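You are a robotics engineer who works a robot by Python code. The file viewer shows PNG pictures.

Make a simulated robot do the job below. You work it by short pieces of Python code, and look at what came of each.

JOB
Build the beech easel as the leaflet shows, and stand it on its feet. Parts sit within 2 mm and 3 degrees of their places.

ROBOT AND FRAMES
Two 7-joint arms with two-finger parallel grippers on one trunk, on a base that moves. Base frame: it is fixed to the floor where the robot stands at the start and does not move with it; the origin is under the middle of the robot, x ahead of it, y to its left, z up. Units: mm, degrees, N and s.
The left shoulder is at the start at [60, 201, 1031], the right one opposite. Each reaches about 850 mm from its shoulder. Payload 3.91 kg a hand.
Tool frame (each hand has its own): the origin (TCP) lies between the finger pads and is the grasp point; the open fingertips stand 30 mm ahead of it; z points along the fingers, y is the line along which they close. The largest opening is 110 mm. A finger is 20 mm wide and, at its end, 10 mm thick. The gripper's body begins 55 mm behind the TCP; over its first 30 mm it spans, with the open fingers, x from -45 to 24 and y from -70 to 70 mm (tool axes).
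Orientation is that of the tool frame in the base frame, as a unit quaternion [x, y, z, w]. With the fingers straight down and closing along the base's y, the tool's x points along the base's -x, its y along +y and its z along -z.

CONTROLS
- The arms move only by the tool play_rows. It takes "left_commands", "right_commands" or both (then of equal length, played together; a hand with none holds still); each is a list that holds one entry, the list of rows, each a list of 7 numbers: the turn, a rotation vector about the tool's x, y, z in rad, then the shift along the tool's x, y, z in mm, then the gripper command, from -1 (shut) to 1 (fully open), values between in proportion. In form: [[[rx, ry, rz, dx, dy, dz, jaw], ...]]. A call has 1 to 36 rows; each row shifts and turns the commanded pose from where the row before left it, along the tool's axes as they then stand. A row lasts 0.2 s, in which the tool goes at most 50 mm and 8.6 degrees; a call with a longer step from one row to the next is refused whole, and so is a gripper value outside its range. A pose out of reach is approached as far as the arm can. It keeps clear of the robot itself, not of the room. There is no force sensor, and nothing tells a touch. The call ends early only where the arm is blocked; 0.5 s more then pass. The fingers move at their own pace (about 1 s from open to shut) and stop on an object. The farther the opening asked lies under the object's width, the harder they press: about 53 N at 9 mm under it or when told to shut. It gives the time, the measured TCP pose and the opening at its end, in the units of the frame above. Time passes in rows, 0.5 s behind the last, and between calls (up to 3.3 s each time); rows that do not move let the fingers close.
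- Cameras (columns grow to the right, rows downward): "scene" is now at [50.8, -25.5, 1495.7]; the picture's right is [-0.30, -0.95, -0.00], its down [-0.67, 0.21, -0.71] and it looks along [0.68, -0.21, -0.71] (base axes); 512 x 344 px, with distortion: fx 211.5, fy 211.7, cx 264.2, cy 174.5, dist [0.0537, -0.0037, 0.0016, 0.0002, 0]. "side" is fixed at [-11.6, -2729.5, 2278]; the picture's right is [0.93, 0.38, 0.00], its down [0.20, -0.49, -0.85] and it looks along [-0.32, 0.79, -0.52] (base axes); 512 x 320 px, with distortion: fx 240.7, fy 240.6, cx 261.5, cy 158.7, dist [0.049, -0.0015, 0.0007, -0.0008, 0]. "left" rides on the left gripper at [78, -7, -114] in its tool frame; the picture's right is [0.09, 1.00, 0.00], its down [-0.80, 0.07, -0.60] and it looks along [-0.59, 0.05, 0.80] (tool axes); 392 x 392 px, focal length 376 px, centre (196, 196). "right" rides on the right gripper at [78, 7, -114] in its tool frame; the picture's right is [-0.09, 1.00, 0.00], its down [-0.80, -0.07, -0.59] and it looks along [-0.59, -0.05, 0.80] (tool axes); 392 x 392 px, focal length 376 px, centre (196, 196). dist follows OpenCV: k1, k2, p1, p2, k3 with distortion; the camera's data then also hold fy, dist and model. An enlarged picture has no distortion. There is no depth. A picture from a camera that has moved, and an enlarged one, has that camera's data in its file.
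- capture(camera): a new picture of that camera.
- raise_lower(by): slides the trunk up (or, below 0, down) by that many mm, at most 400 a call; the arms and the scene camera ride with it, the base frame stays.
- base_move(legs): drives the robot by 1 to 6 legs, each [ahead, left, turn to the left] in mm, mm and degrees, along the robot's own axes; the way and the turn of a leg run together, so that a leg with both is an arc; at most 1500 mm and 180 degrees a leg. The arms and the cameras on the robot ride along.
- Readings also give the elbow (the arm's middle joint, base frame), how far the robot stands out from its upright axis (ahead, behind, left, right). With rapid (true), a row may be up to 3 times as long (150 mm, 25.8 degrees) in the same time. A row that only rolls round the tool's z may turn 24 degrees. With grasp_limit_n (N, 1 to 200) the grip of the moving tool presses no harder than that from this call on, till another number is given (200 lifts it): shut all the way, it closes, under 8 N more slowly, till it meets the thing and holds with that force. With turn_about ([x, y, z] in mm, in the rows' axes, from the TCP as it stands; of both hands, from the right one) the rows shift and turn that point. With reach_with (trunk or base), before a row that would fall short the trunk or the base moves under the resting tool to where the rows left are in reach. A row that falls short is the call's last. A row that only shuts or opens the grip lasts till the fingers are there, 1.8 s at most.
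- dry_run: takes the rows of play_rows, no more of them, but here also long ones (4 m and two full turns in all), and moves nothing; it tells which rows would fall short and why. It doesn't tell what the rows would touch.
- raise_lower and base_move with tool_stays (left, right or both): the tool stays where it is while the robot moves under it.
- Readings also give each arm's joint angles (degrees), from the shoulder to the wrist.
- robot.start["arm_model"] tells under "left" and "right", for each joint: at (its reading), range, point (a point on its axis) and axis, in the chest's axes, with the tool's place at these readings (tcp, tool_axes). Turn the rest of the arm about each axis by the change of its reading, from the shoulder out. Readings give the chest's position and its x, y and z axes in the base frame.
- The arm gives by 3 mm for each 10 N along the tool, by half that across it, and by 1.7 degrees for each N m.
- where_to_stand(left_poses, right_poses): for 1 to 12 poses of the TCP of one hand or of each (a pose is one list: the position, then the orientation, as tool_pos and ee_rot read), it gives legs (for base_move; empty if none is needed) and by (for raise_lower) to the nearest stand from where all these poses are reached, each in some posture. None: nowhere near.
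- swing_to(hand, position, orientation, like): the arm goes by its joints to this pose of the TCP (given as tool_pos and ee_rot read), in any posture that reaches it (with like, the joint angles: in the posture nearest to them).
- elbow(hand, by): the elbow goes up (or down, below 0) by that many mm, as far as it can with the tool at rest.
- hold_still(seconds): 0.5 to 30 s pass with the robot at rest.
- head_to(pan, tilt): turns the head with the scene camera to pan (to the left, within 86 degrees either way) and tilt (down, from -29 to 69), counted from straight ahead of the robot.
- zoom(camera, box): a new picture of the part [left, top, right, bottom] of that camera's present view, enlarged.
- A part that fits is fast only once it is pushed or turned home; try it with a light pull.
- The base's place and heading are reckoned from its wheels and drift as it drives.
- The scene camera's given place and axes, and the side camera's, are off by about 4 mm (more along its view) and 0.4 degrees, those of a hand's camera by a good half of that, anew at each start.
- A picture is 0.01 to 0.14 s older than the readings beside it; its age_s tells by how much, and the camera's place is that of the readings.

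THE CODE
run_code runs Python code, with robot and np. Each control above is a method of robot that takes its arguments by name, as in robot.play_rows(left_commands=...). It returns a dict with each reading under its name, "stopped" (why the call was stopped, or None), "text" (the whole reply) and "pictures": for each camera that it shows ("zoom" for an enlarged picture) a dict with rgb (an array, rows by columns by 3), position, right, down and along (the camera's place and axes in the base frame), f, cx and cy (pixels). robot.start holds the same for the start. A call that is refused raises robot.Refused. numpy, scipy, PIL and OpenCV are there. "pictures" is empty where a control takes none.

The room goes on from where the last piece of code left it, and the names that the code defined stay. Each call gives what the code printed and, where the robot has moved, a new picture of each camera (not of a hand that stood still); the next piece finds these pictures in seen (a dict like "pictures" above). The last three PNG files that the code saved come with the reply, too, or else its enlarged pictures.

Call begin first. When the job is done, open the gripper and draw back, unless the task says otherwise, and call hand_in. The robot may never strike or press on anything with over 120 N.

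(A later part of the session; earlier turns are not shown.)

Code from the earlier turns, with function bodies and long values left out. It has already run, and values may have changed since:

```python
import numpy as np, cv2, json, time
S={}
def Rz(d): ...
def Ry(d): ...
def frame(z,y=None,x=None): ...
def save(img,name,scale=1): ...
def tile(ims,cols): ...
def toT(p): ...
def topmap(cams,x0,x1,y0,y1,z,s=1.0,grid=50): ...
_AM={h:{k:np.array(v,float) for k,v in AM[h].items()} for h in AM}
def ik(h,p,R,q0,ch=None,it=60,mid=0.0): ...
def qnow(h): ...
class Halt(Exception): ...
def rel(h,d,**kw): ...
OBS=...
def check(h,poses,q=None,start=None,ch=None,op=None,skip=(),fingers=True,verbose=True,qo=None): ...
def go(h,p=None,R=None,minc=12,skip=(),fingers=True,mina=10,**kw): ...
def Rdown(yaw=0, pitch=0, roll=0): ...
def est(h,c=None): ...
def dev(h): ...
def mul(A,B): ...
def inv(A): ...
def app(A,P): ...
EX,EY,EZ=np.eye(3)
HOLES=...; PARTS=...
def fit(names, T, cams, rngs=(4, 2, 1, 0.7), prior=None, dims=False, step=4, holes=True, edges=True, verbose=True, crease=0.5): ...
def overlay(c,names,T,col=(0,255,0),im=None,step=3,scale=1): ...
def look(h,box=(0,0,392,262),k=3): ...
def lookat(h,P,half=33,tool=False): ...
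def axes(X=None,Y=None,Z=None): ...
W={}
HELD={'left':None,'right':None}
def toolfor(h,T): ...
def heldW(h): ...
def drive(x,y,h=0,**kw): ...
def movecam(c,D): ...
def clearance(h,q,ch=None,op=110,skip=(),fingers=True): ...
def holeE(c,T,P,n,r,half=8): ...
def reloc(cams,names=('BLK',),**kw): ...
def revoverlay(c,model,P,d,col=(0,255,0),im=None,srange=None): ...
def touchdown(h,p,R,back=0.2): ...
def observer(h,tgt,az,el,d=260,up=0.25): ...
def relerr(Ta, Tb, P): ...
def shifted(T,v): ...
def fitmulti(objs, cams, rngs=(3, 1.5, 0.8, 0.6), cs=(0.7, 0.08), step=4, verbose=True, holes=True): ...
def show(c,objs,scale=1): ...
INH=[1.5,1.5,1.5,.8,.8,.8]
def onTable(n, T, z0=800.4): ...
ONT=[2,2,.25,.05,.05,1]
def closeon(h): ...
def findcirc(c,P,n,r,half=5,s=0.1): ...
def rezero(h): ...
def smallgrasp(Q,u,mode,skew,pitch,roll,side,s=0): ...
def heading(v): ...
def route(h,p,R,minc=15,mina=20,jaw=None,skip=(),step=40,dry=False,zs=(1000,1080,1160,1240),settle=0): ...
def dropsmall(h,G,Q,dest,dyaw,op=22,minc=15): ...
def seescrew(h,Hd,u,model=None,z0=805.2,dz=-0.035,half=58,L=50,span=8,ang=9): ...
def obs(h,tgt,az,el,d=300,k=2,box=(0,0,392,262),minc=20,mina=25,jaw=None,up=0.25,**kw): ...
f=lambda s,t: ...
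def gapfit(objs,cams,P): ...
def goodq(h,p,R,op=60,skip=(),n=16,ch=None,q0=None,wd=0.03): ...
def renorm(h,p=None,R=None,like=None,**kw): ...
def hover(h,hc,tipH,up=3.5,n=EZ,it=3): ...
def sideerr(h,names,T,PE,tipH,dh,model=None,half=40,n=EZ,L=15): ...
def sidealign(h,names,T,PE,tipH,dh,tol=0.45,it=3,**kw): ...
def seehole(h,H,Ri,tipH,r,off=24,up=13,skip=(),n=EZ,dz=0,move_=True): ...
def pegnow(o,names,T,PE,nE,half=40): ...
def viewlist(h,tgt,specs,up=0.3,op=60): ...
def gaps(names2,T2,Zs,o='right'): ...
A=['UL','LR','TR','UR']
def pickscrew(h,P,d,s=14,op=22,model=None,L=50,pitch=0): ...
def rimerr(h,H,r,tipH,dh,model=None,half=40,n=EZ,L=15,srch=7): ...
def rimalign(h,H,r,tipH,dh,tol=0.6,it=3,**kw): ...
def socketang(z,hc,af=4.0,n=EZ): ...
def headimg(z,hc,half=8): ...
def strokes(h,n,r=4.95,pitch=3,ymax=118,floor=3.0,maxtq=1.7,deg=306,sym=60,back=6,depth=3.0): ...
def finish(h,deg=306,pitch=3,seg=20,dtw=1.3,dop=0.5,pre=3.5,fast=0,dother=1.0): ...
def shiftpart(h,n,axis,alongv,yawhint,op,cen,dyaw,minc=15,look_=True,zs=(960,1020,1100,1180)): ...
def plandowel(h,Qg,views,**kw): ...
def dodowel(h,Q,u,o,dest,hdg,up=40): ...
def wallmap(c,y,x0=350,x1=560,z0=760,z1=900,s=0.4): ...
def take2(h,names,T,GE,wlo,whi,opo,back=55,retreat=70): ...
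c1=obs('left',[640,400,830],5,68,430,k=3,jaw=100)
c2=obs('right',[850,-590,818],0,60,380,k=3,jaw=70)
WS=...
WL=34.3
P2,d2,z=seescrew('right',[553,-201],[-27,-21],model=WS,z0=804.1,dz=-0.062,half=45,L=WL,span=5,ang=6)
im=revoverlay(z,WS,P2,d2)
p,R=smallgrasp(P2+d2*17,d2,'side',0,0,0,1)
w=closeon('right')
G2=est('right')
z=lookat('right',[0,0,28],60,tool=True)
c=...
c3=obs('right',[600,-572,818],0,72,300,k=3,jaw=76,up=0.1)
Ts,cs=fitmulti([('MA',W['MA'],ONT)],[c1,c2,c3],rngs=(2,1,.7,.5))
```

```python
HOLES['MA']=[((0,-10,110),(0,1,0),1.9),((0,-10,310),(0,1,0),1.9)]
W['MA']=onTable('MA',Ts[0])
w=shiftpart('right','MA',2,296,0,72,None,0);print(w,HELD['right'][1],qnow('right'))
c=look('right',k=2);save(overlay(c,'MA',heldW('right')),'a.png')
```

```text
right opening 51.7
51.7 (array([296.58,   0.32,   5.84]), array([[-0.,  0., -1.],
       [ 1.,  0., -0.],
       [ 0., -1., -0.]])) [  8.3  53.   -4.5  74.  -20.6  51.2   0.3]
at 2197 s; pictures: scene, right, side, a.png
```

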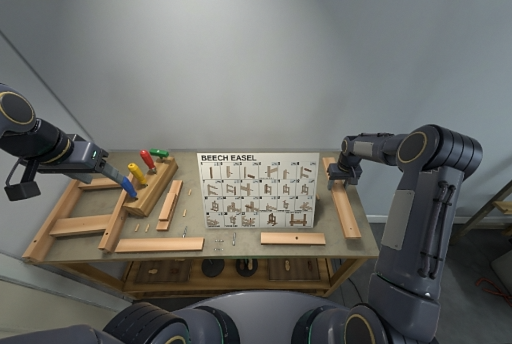

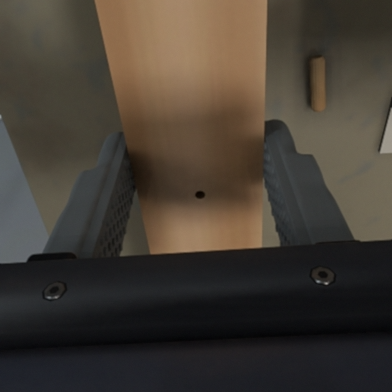

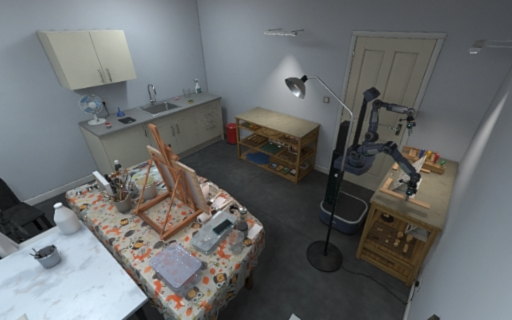

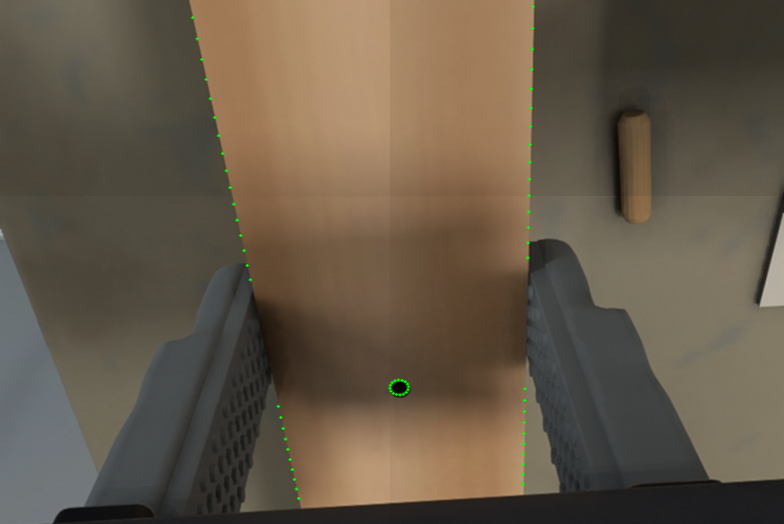

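```python
GM=(np.array([0,-28-6.0,256.]),frame(EY,x=-EZ))   # left grasp: tips 24 below front face
rel('right',[0,-10,120],step=30,quiet=True)
res=[]
rg=_AM['left']['range']
for X in (600,660):
  for Y in (-400,-330,-270):
    for Z in (1220,1300):
      for pit in (0,-30,-60,30):
        for yaw in (0,-20,20):
            Rm=Rz(yaw)@Ry(-pit)@axes(Y=-EY,Z=EX);T=(np.array([X,Y,Z])-Rm@np.array([0,-19,275.]),Rm)
            pr,Rr=toolfor('right',T);pl,Rl=mul(T,GM)
            qr,er=ik('right',pr,Rr,qnow('right'),it=40)
            if er>1: continue
            ql,el=ik('left',pl-Rl[:,2]*60,Rl,qnow('left'),it=40)
            if el>1: continue
            mr=np.minimum(qr-_AM['right']['range'][:,0],_AM['right']['range'][:,1]-qr).min();ml=np.minimum(ql-rg[:,0],rg[:,1]-ql).min()
            cr=clearance('right',qr,op=52)[0];cl=clearance('left',ql,op=75)[0]
            res.append((min(mr,ml,25)+min(cr,cl,70)/3,X,Y,Z,pit,yaw,round(mr),round(ml),round(cr),round(cl),qr.round(),ql.round()))
res.sort(key=lambda t:-t[0])
for r in res[:10]: print(r)
```

```text
(48.33333333333333, 600, -400, 1220, 0, 0, 31, 40, 105, 167, array([ 38.,  26.,  29.,  97.,  56.,  84., -29.]), array([-28.,  26., -18., 112.,  89.,  73., -44.]))
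(48.33333333333333, 600, -400, 1220, 30, 0, 32, 38, 117, 152, array([ 42.,  25.,  35.,  97.,  55.,  83., -57.]), array([-33.,  28., -25., 112.,  92.,  77., -75.]))
(48.33333333333333, 600, -400, 1300, 0, 0, 26, 45, 132, 223, array([ 33.,  19.,  27.,  91.,  61.,  89., -18.]), array([-32.,  18., -18., 105.,  85.,  70., -28.]))
(48.33333333333333, 600, -400, 1300, 30, 0, 27, 43, 127, 216, array([ 37.,  18.,  32.,  90.,  60.,  88., -46.]), array([-37.,  20., -24., 106.,  87.,  72., -60.]))
(48.33333333333333, 600, -330, 1220, 0, 0, 42, 32, 105, 167, array([ 32.,  27.,  32., 102.,  60.,  73., -31.]), array([-24.,  22., -26., 113.,  82.,  83., -42.]))
(48.33333333333333, 600, -330, 1220, 30, 0, 44, 29, 117, 152, array([ 36.,  27.,  39., 102.,  58.,  71., -58.]), array([-29.,  25., -33., 113.,  84.,  86., -74.]))
(48.33333333333333, 600, -330, 1300, 0, 0, 38, 35, 143, 223, array([ 26.,  19.,  30.,  95.,  63.,  77., -19.]), array([-29.,  14., -25., 106.,  79.,  80., -27.]))
(48.33333333333333, 600, -330, 1300, -30, 0, 36, 36, 116, 236, array([22., 19., 23., 97., 65., 79.,  8.]), array([-26.,  13., -22., 104.,  79.,  79.,   5.]))
(48.33333333333333, 600, -330, 1300, -60, 0, 34, 36, 88, 245, array([ 17.,  17.,  16., 100.,  67.,  81.,  35.]), array([-26.,  14., -21., 102.,  78.,  79.,  37.]))
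(48.33333333333333, 600, -330, 1300, 30, 0, 38, 33, 127, 216, array([ 30.,  19.,  35.,  95.,  62.,  77., -47.]), array([-34.,  16., -33., 106.,  81.,  82., -59.]))
at 2198 s; pictures: scene, right, side
```

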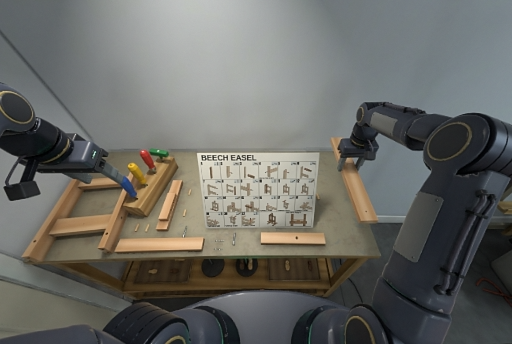

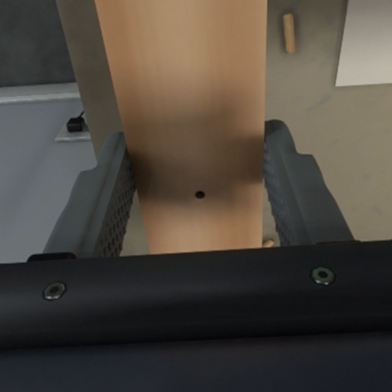

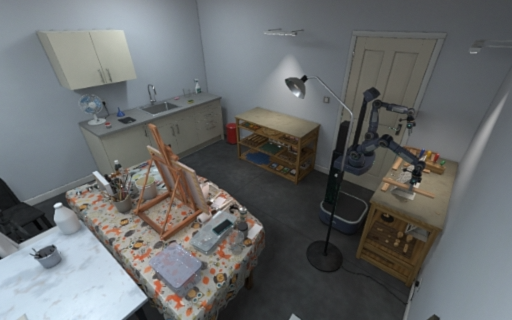

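```python
Rm=axes(Y=-EY,Z=EX);Th=(np.array([610,-330,1240.])-Rm@np.array([0,-19,275.]),Rm)
go('right',[690,-575,1200],quiet=True,step=30,minc=25)
route('right',*toolfor('right',Th),minc=30,step=30,settle=1);rezero('right');print(qnow('right'))
T=heldW('right');p,R=mul(T,GM)
route('left',p-R[:,2]*150+[130,0,0],R,jaw=80,minc=30,settle=2);rezero('left');print(qnow('left'))
ca=look('left',k=3);save(overlay(ca,'MA',T),'a.png')
```

```text
right cmd [ 690. -575. 1200.] err [-4.61  2.5   0.96] ang [ 0.12 -0.07 -0.13] open 51.7
[ 19.2  23.6  17.9  99.   65.1  78.8 -29.7]
[ -5.4  36.7 -20.3  76.8  78.2  96.2 -26. ]
at 2207 s; pictures: scene, right, left, side, a.png
```

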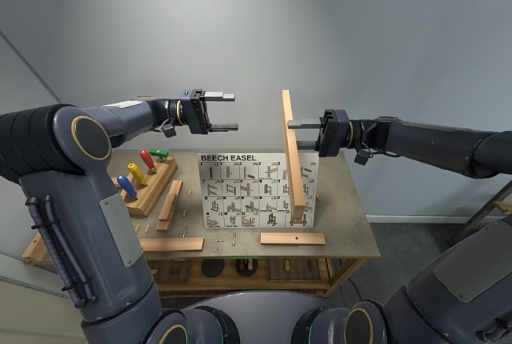

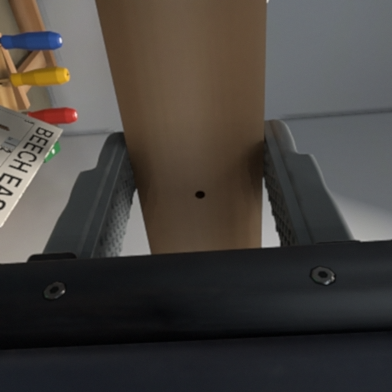

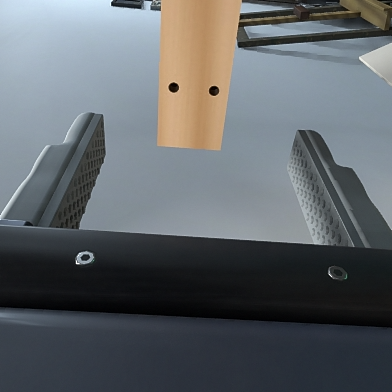

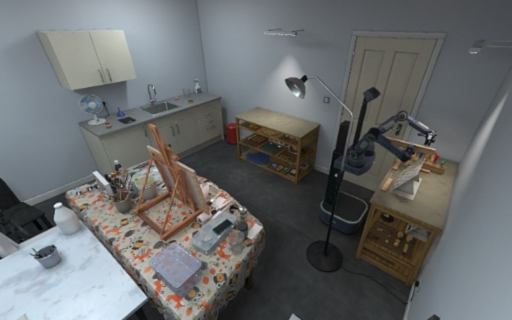

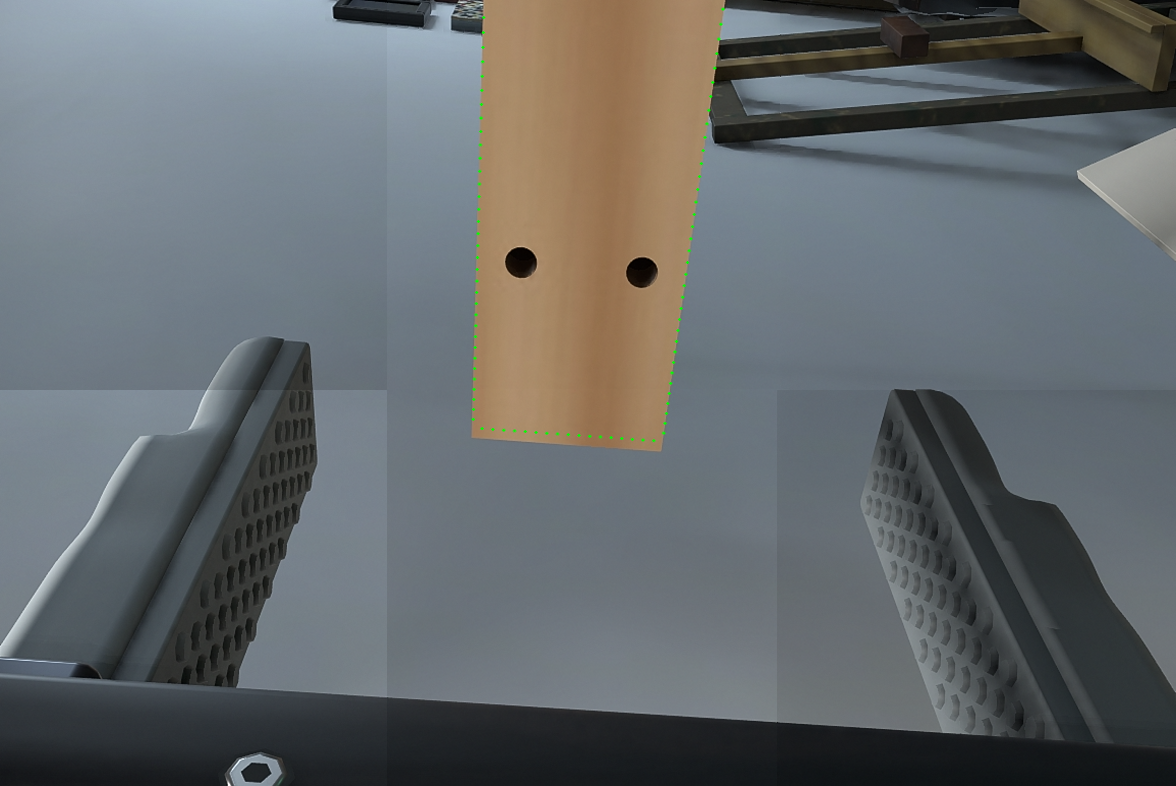

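```python
Tn=fit('MA',T,[ca],rngs=(4,2,1,.6),prior=[3,3,3,.5,.5,.5],holes=False)
for x in (-15,15): print(holeE(ca,Tn,(x,-28,410),(0,-1,0),3.9,half=10))
go('left',p-R[:,2]*90,R,quiet=True,settle=2);rezero('left')
cb=look('left',k=3)
HOLES['MA']=[((0,-10,110),(0,1,0),1.9),((0,-10,310),(0,1,0),1.9)]
Tn2=fit('MA',Tn,[cb],rngs=(3,1.5,.6),prior=[3,3,3,.5,.5,.5],holes=False)
Q,rr,q=findcirc(cb,app(Tn2,(0,-28,310)),-Tn2[1][:,1],3.7,half=4);print(app(inv(Tn2),Q),rr,q)
save(overlay(cb,'MA',Tn2),'a.png');save(lookat('left',app(Tn2,(0,-28,310)),33)['rgb'],'b.png')
```

```text
fit ['MA'] d [ 1.88  1.78 -0.18  0.01 -0.13  0.19] sd [0.26 0.99 0.16 0.37 0.07 0.38] n 68 med 0.02 inl 1.00 
(array([-14.81, -28.  , 409.79]), np.float64(3.67), 0.88)
(array([ 14.98, -28.  , 409.77]), np.float64(3.67), 1.0)
fit ['MA'] d [-0.    0.6  -0.13  0.    0.12 -0.22] sd [3.   0.25 0.05 0.5  0.04 0.25] n 81 med 0.03 inl 1.00 
[ -0.31 -28.   309.59] 3.7013973952418375 0.5416666666666666
at 2208 s; pictures: scene, left, side, a.png, b.png
```

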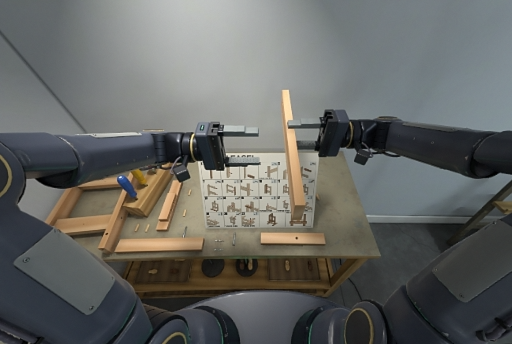

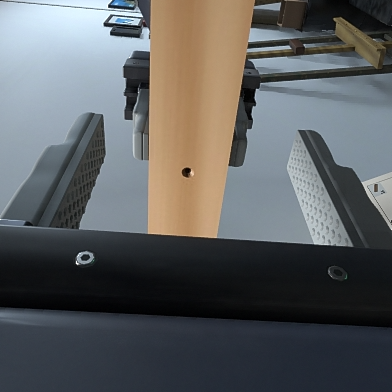

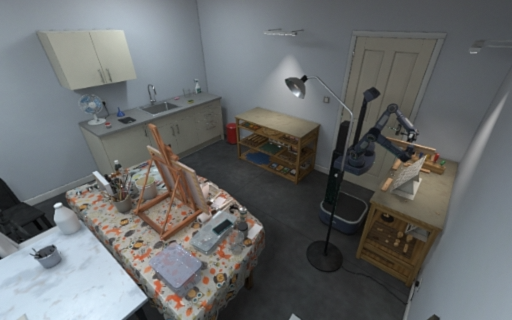

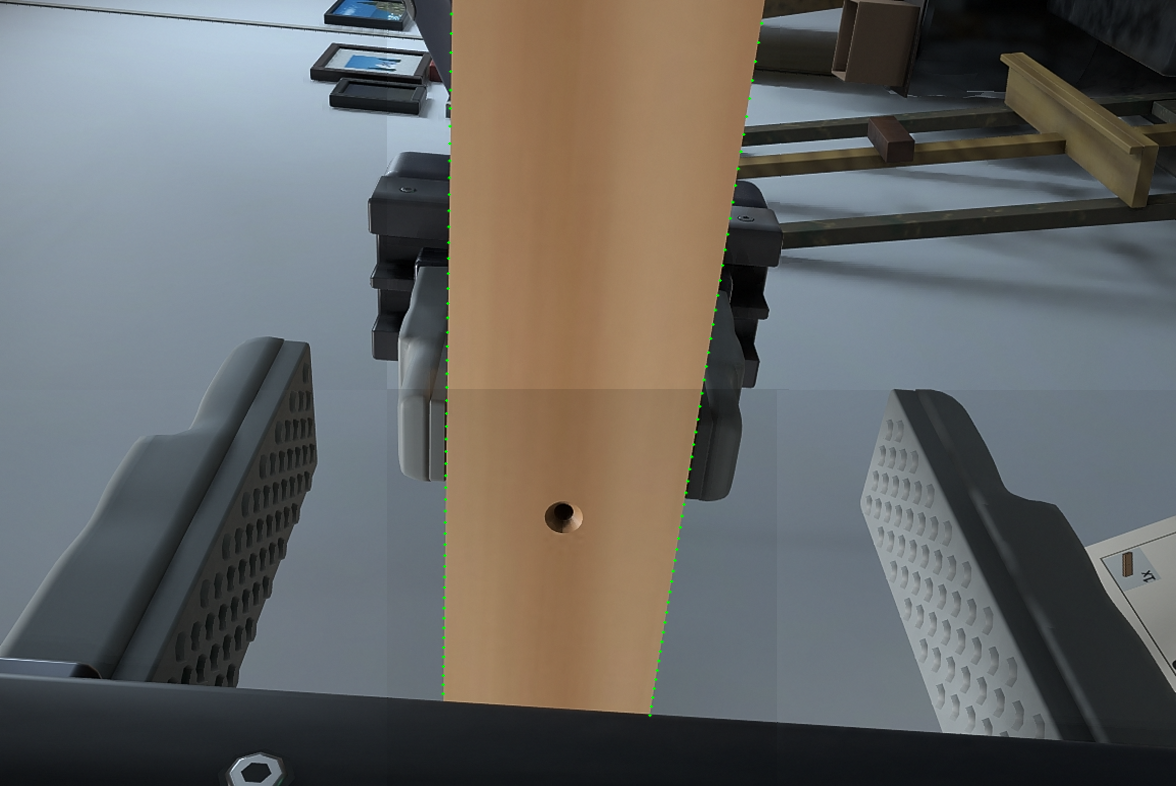

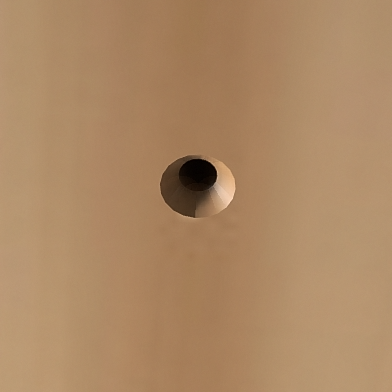

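```python
PARTS['CL']=[[-60,-60,400],[60,-28,420]];HOLES['CL']=[((-15,-28,410),(0,1,0),3.9),((15,-28,410),(0,1,0),3.9)]
W['CL']=(W['CL'][0]+W['CL'][1]@np.array([0,0,10.]),W['CL'][1])
HOLES['MA']+=[((0,-28,110),(0,-1,0),3.75),((0,-28,310),(0,-1,0),3.75),((-15,-28,410),(0,-1,0),3.8),((15,-28,410),(0,-1,0),3.8)]
take2('left','MA',Tn2,GM,49,54,76,back=55,retreat=90)
cl=look('left',k=2);cr=look('right',k=2)
save(tile([overlay(cl,'MA',heldW('left')),overlay(cr,'MA',heldW('left'))],2),'a.png')
```

```text
left opening 51.6
dev (array([ 0.6 ,  0.49, -0.29]), array([-0.17,  0.02,  0.11])) (array([-0.26, -0.32,  0.66]), array([-0.2 , -0.18,  0.08]))
right opening 76.6
(array([256.59,   0.29,  34.99]), array([[ 0., -0., -1.],
       [-1.,  0., -0.],
       [ 0.,  1., -0.]])) (array([ 0.27,  0.2 , -0.73]), array([0.02, 0.11, 0.16]))
at 2218 s; pictures: scene, right, left, side, a.png
```

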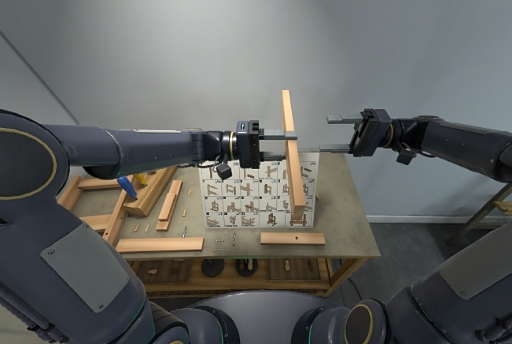

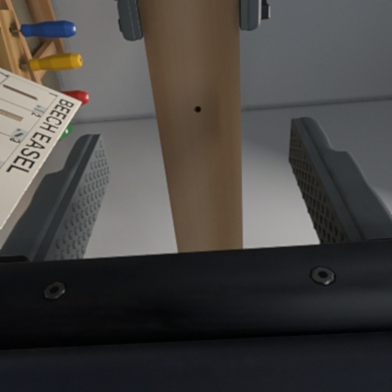

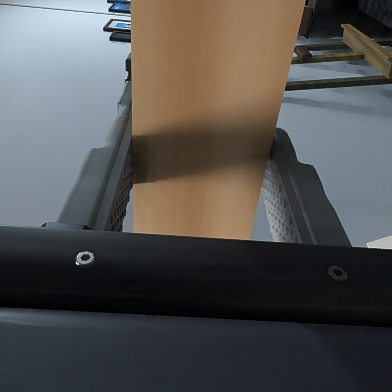

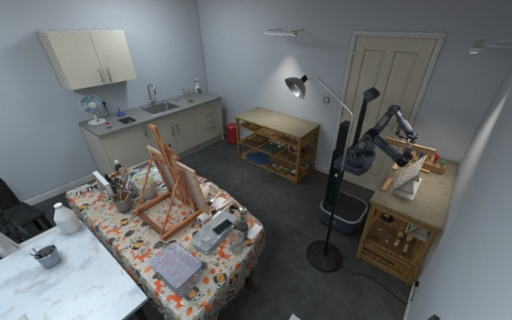

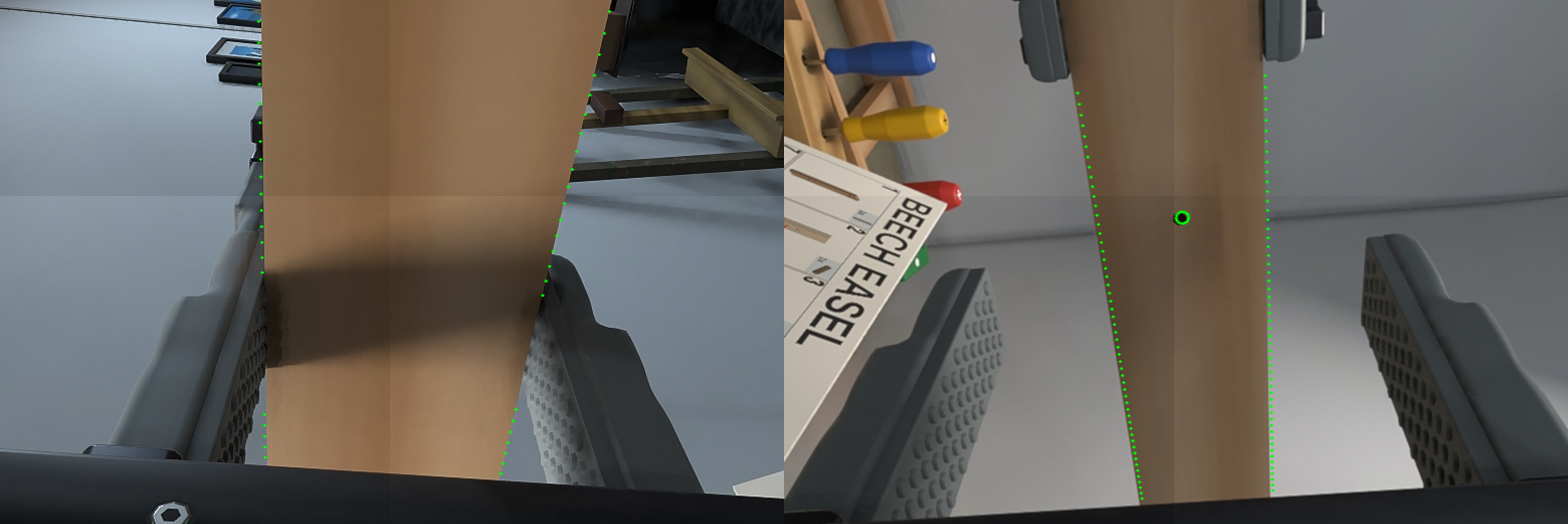

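```python
route('right',[560,-520,1220],Rdown(0,10),minc=30,jaw=60)
route('left',[640,-130,1200],Rdown(0,0),minc=30,step=30);print(qnow('left'),qnow('right'),toT(S['left_elbow']),toT(S['right_elbow']),S['stands out'])
```

```text
[-44.8  24.9 -34.5  79.8  -5.9  83.6  13.4] [  7.9  -3.   18.9  99.4 -20.9  77.6  13. ] [ 333.81  -60.02 1439.9 ] [ 214.32 -585.64 1436.4 ] [510.0, 287.0, 299.0, 383.0]
at 2224 s; pictures: scene, right, left, side
```

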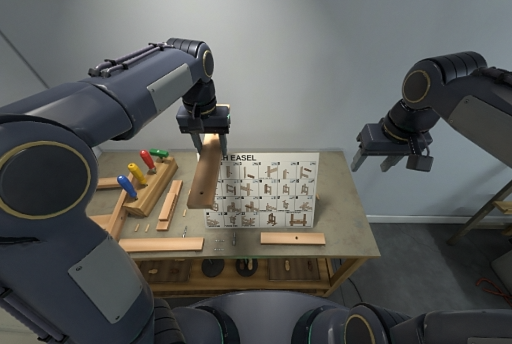

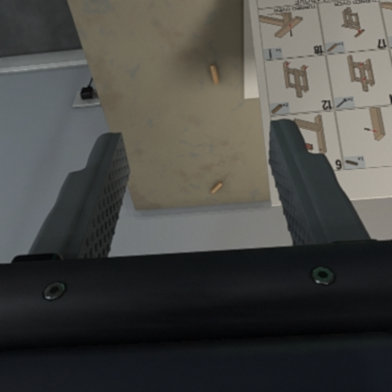

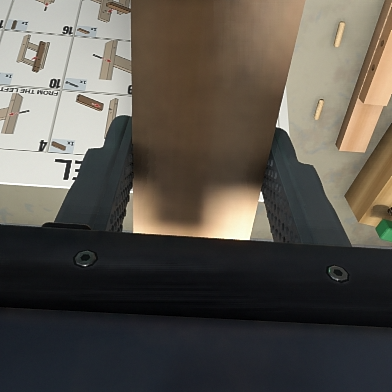

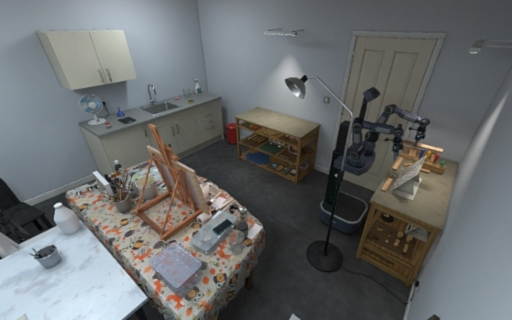

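```python
drive(180,140,0)
c=obs('right',[760,200,850],25,58,420,k=2,jaw=90,mina=30)
save(show(c,[('BLK',W['BLK']),(A,W['A'])]),'a.png',1.5)
```

```text
base [175.11 141.05   0.33] None [511.0, 287.0, 298.0, 384.0]
at 2229 s; pictures: scene, right, left, side, a.png
```

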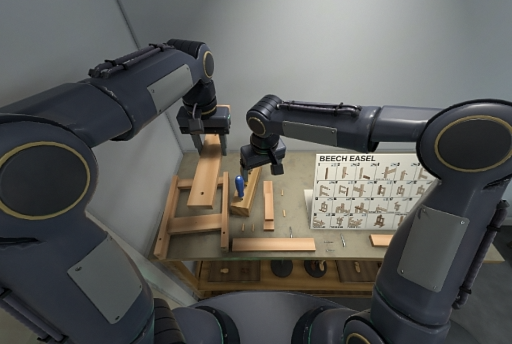

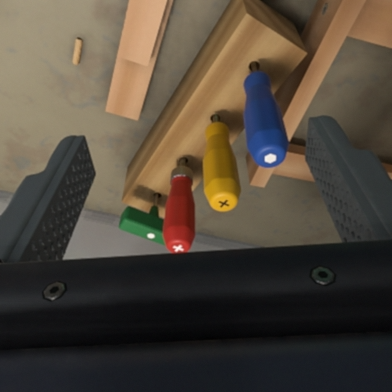

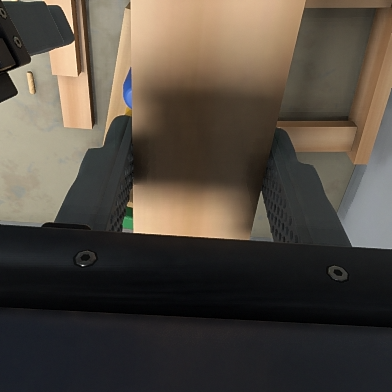

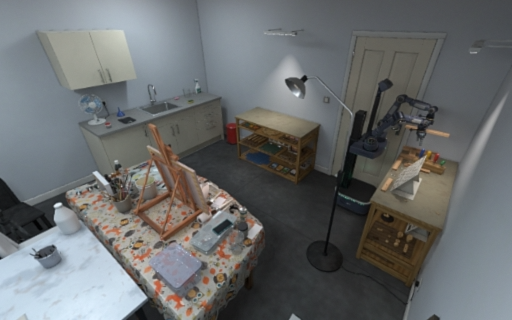

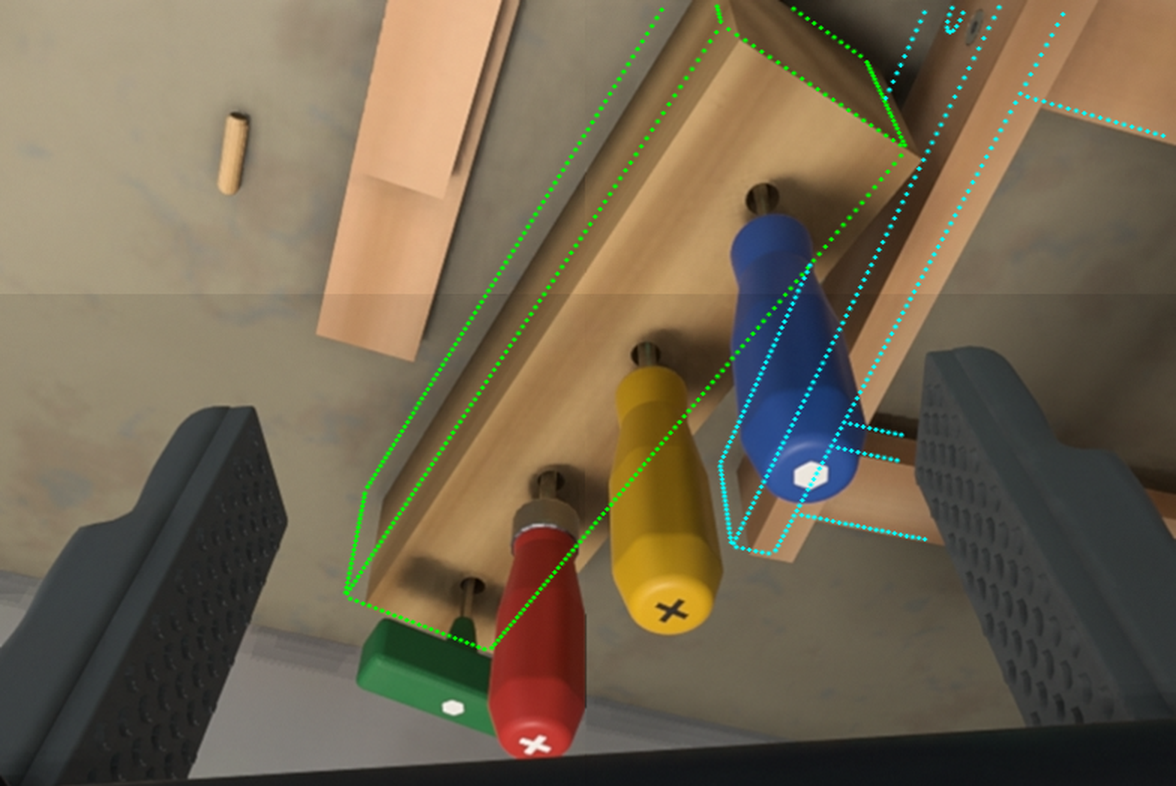

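```python
D=reloc([c],('BLK',),span=15,ang=2)
c=movecam(c,D)
save(show(c,[('BLK',W['BLK']),(A,W['A'])]),'a.png',1.5)
```

```text
search 0.5 [1.5 7.5 0. ]
fit ['BLK'] d [ 0.61  0.56 -0.44  0.08 -0.06  0.02] sd [0.1  0.07 0.26 0.04 0.04 0.02] n 256 med 0.09 inl 0.89 
reloc: turn -0.52 shift at landmark [-2.05 -8.1  -0.  ] base [172.42 138.47  -0.2 ]
at 2229 s; pictures: a.png
```

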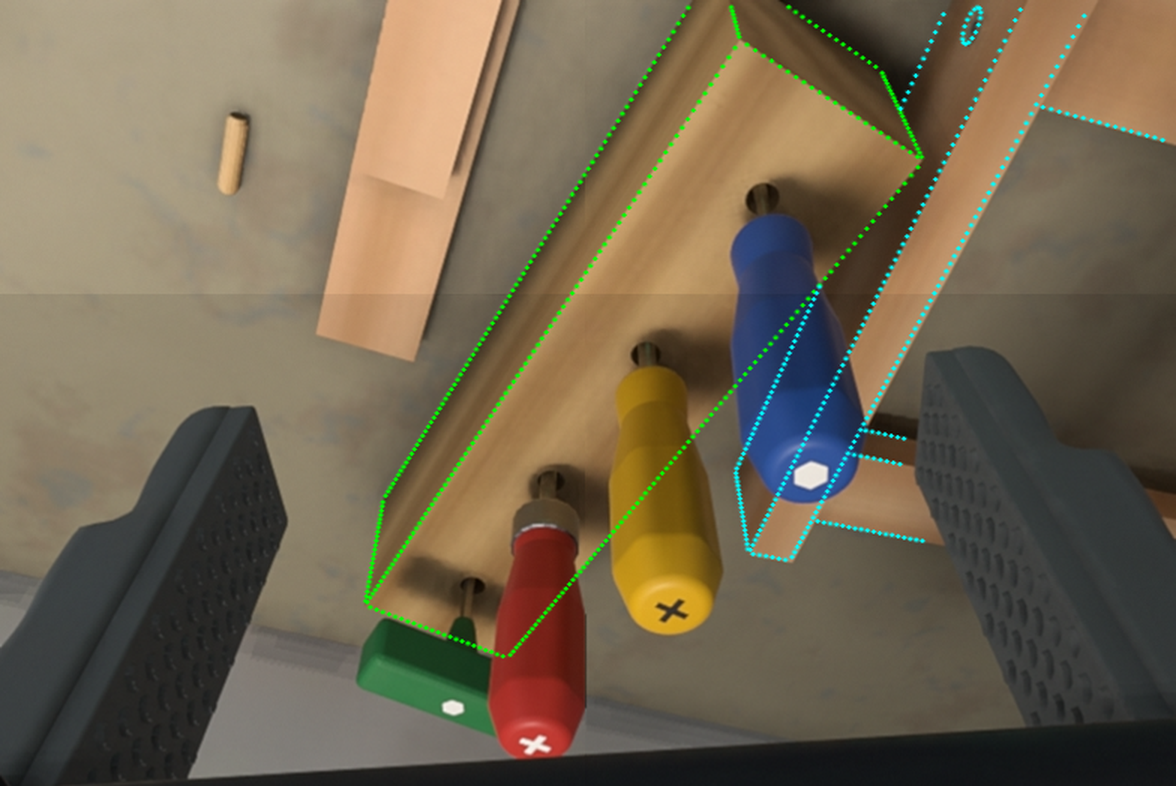

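```python
OBS.pop('MA',None)
route('right',[520,60,1120],Rdown(30,10),minc=30,jaw=90)
TA=W['A'];p,R=toolfor('left',shifted(TA,[0,0,25]))
check('left',[(p+[0,0,250],R),(p,R)])
route('left',p+[0,0,60],R,minc=15,step=30);rezero('left');go('left',p,R,step=15,quiet=True,minc=5,settle=1);rezero('left')
for az,el,d in [(70,55,260),(80,50,280),(60,55,280),(90,50,280)]:
    pp,RR=observer('right',app(TA,[0,-20,105]),az,el,d)
    try: print(az,el,pp.round(),route('right',pp,RR,minc=20,mina=25,dry=True)[1].round())
    except Halt as e: print(az,e)
```

```text
chk [ 754.  412. 1138.] ikerr 0.0 clear 78 back:held arm 153 [-18.  41. -35.  59.   2.  83.  -4.]
chk [754. 412. 888.] ikerr 0.0 clear 25 a_LR:held arm 192 [ -8.  59. -30.  74.   8.  49.  -7.]
70 no route (np.True_, 75.10548693113392, 'tools:30', 2.392396464499228)
80 50 [587. 327. 981.] [-23.  62.  34.  86. -48.  48.  -4.]
60 no route (np.True_, 82.51917303169537, 'tools:f', -6.8906347495261)
90 50 [599. 326. 981.] [-20.  64.  37.  82. -47.  52. -18.]
at 2236 s; pictures: scene, right, left, side
```

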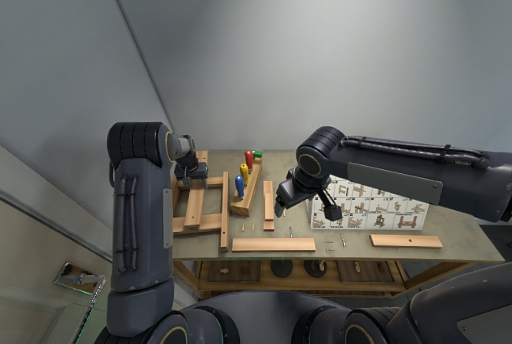

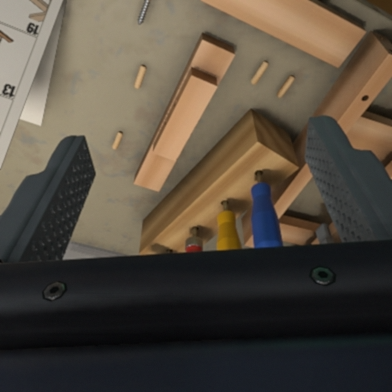

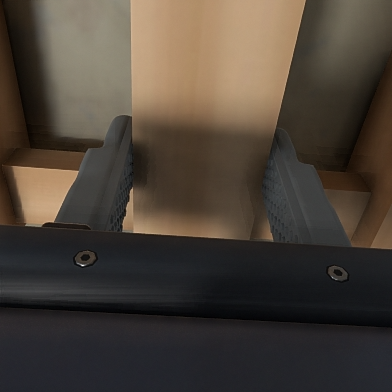

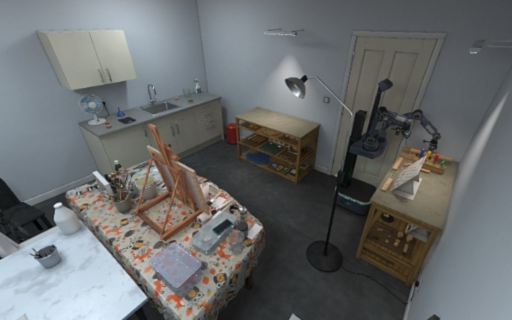

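```python
cr=obs('right',app(TA,[0,-20,105]),85,50,280,k=3,jaw=100)
cl=look('left',k=3)
Ts,cs=fitmulti([(A,TA,ONT),('MA',heldW('left'),INH)],[cr,cl])
print(relerr(Ts[1],Ts[0],[[0,-10,110],[0,-10,310]]))
save(show(cs[0],[(A,Ts[0]),('MA',Ts[1])]),'a.png');save(show(cs[1],[(A,Ts[0]),('MA',Ts[1])]),'b.png')
```

```text
obj ['UL', 'LR', 'TR', 'UR'] d [ 0.36 -0.48 -0.14  0.02  0.01 -0.06] n 351 med 0.13 inl 0.91
  obj ['MA'] d [-0.96 -0.33 -0.31  1.01 -0.03  0.04] n 170 med 0.10 inl 0.87
  cams [[0.59, 1.22, -0.34, -0.09, -0.01, 0.01], [-0.43, -1.09, 1.52, 0.03, -0.03, -0.0]]
(array([[ 0.12,  1.93, 25.54],
       [ 0.12,  1.97, 25.46]]), array([0.84, 0.1 , 0.01]))
at 2239 s; pictures: scene, right, side, a.png, b.png
```

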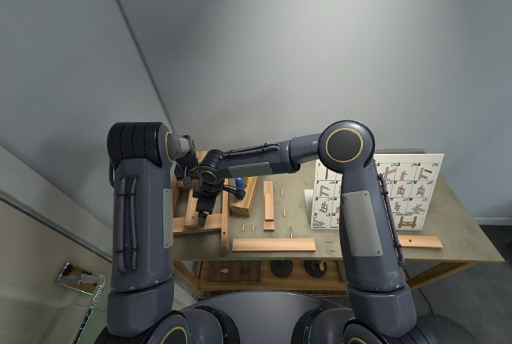

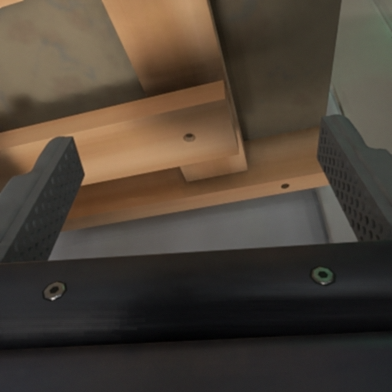

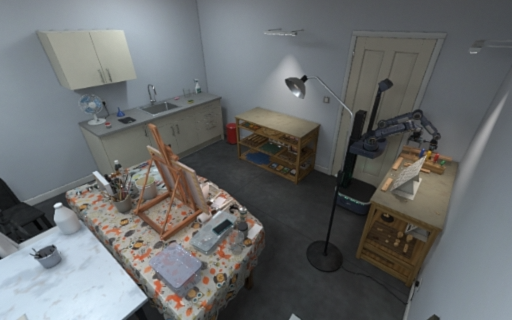

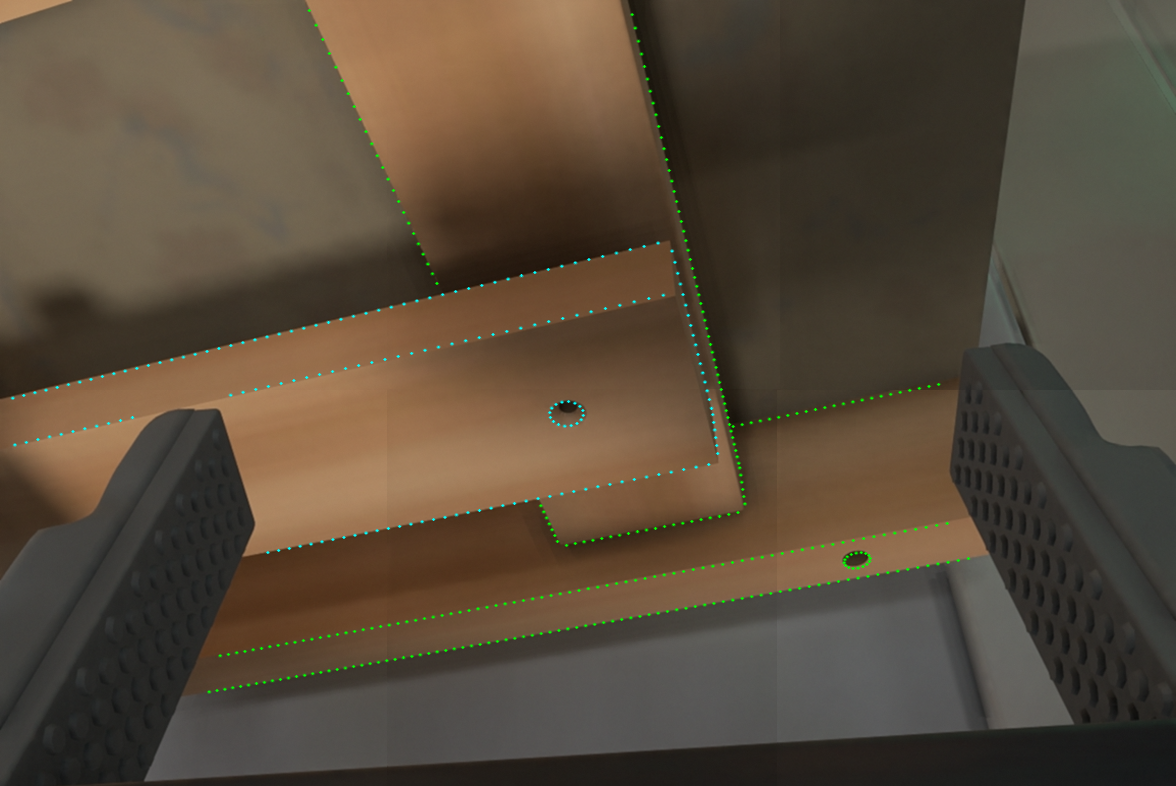

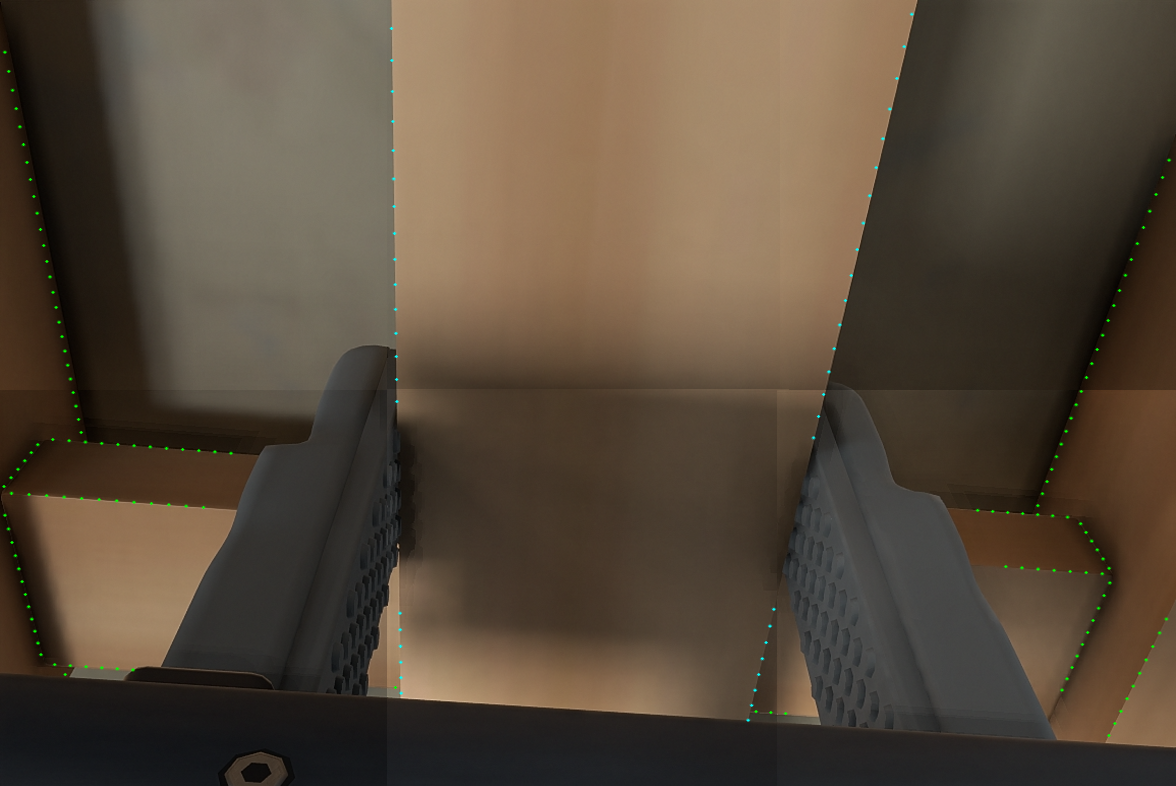

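```python
W['A']=TA=onTable(A,Ts[0])
rel('left',[-0.1,-1.7,-23],step=8,quiet=True,settle=2)
def mastfit(prior=[1.5,1.5,1,.3,.3,.5]):
    cr=look('right',k=3);cl=look('left',k=3)
    Ts,cs=fitmulti([(A,TA,ONT),('MA',heldW('left'),prior)],[cr,cl],rngs=(2,1,.7,.5))
    e=relerr(Ts[1],Ts[0],[[0,-10,110],[0,-10,310]]);print(e)
    save(tile([show(c,[(A,Ts[0]),('MA',Ts[1])]) for c in cs],1),'a.png',0.8)
    return Ts,cs,e
Ts,cs,e=mastfit();print(dev('left'))
```

```text
obj ['UL', 'LR', 'TR', 'UR'] d [-0.41 -0.28  0.06  0.02 -0.   -0.02] n 323 med 0.11 inl 0.92
  obj ['MA'] d [-1.32 -0.62 -0.69  0.16  0.01  0.08] n 181 med 0.08 inl 0.82
  cams [[0.29, 1.23, -0.59, -0.06, 0.01, 0.0], [0.05, -1.06, 0.44, 0.01, -0.01, 0.01]]
(array([[-1.29, -0.42,  1.15],
       [-1.3 , -0.32,  0.57]]), array([0.03, 0.17, 0.03]))
(array([ 0.4 ,  0.12, -1.45]), array([-0.12,  0.16, -0.13]))
at 2240 s; pictures: scene, left, side, a.png
```

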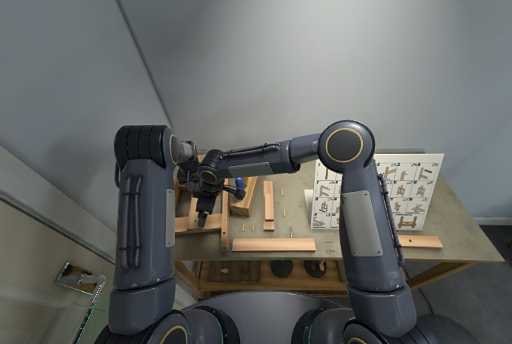

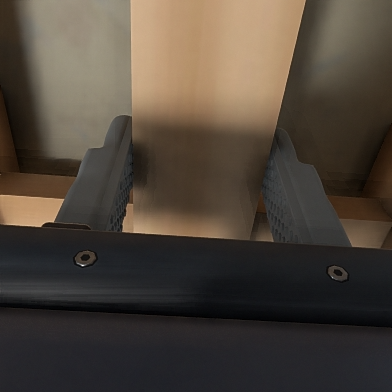

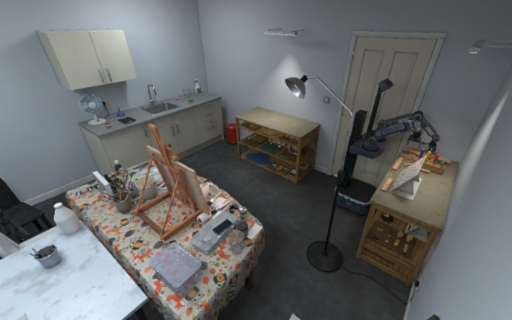

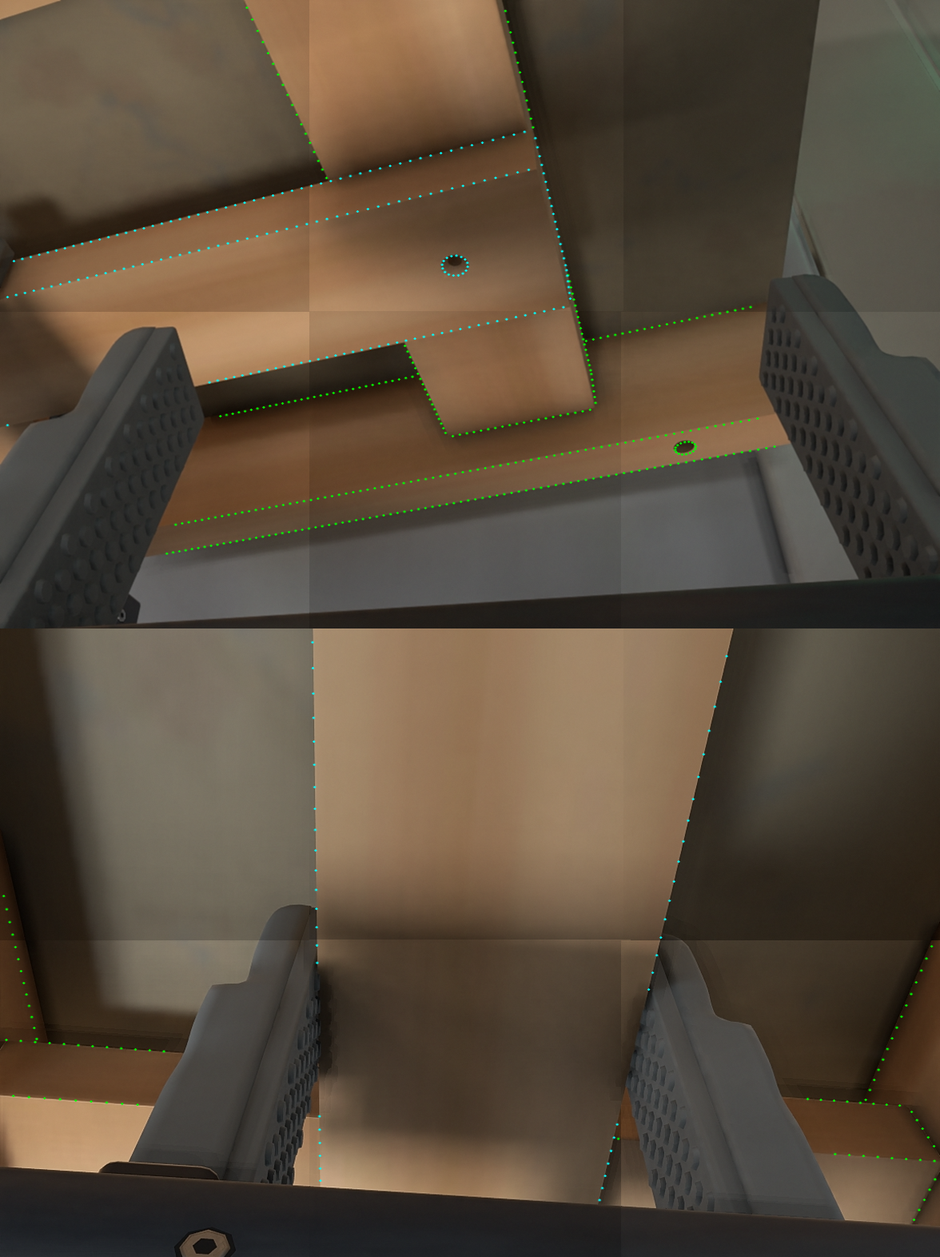

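```python
z=lookat('right',app(TA,[0,-20,92]),45)
zc=movecam(z,mul(cs[0]['tool'],inv(z['tool'])))
Q,rr,q=findcirc(zc,app(Ts[1],(0,-28,110)),EZ,3.75,half=3);print(app(inv(Ts[0]),Q),rr,q)
save(np.clip(z['rgb'].astype(float)*1.6,0,255),'a.png',2.5)
```

```text
[  0.4  -29.15 109.04] 3.752100221398624 0.5
at 2240 s; pictures: a.png
```

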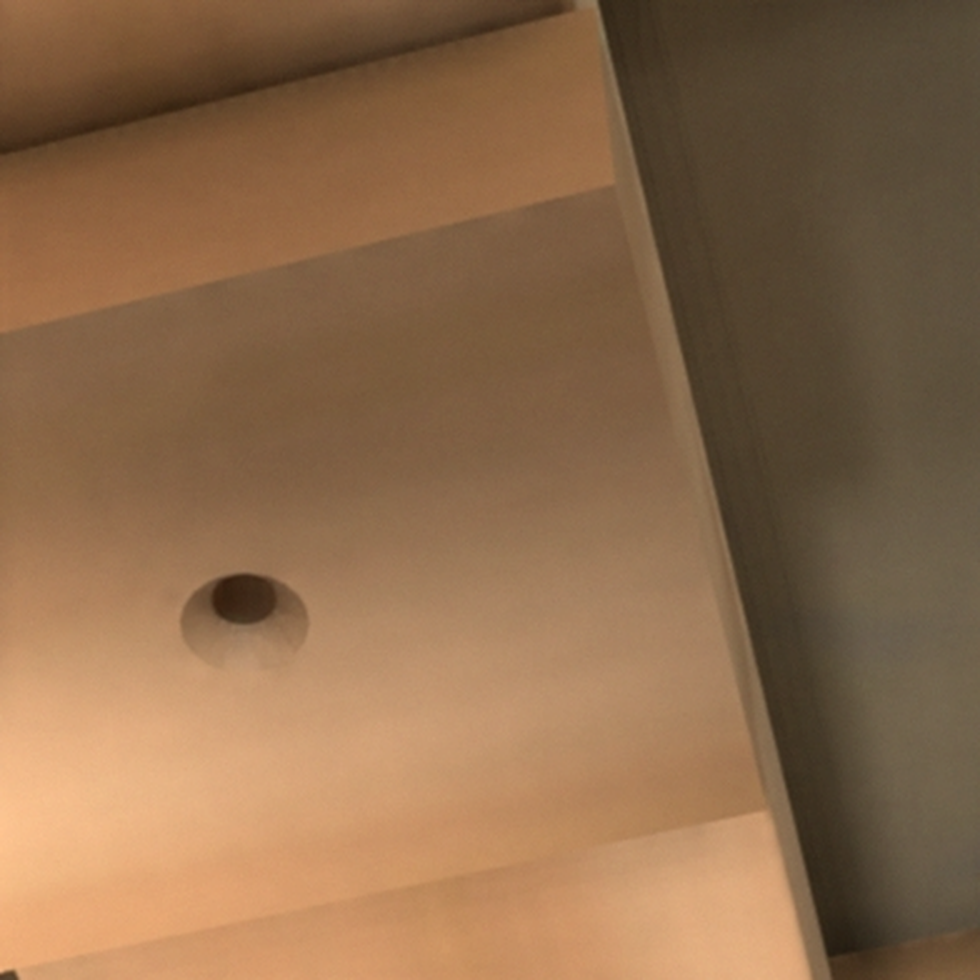

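```python
e0=est('left')[0]
rel('left',[1.3,0.5,0.5],quiet=True,settle=3);print(est('left')[0]-e0)
Ts,cs,e=mastfit()
z=lookat('right',app(TA,[0,-20,92]),45)
zc=movecam(z,mul(cs[0]['tool'],inv(z['tool'])))
Q,rr,q=findcirc(zc,app(Ts[1],(0,-28,110)),EZ,3.75,half=3);print(app(inv(Ts[0]),Q),rr,q)
save(np.clip(show(zc,[(A,Ts[0]),('MA',Ts[1])]).astype(float)*1.6,0,255),'a.png',2.5)
```

```text
[ 0.77 -0.18  1.41]
  obj ['UL', 'LR', 'TR', 'UR'] d [-0.51 -1.72  0.15  0.02  0.01  0.03] n 322 med 0.10 inl 0.87
  obj ['MA'] d [-1.17 -0.7  -0.63  0.14  0.1   0.05] n 178 med 0.09 inl 0.87
  cams [[0.09, 1.49, -1.57, -0.08, 0.01, 0.01], [0.23, -1.12, 0.7, -0.01, -0.02, 0.02]]
(array([[-0.33,  0.92,  2.95],
       [-0.31,  0.68,  1.85]]), array([-0.03,  0.31, -0.07]))
[ -0.76 -30.95 109.95] 3.752465577603728 0.5416666666666666
at 2241 s; pictures: scene, side, a.png
```

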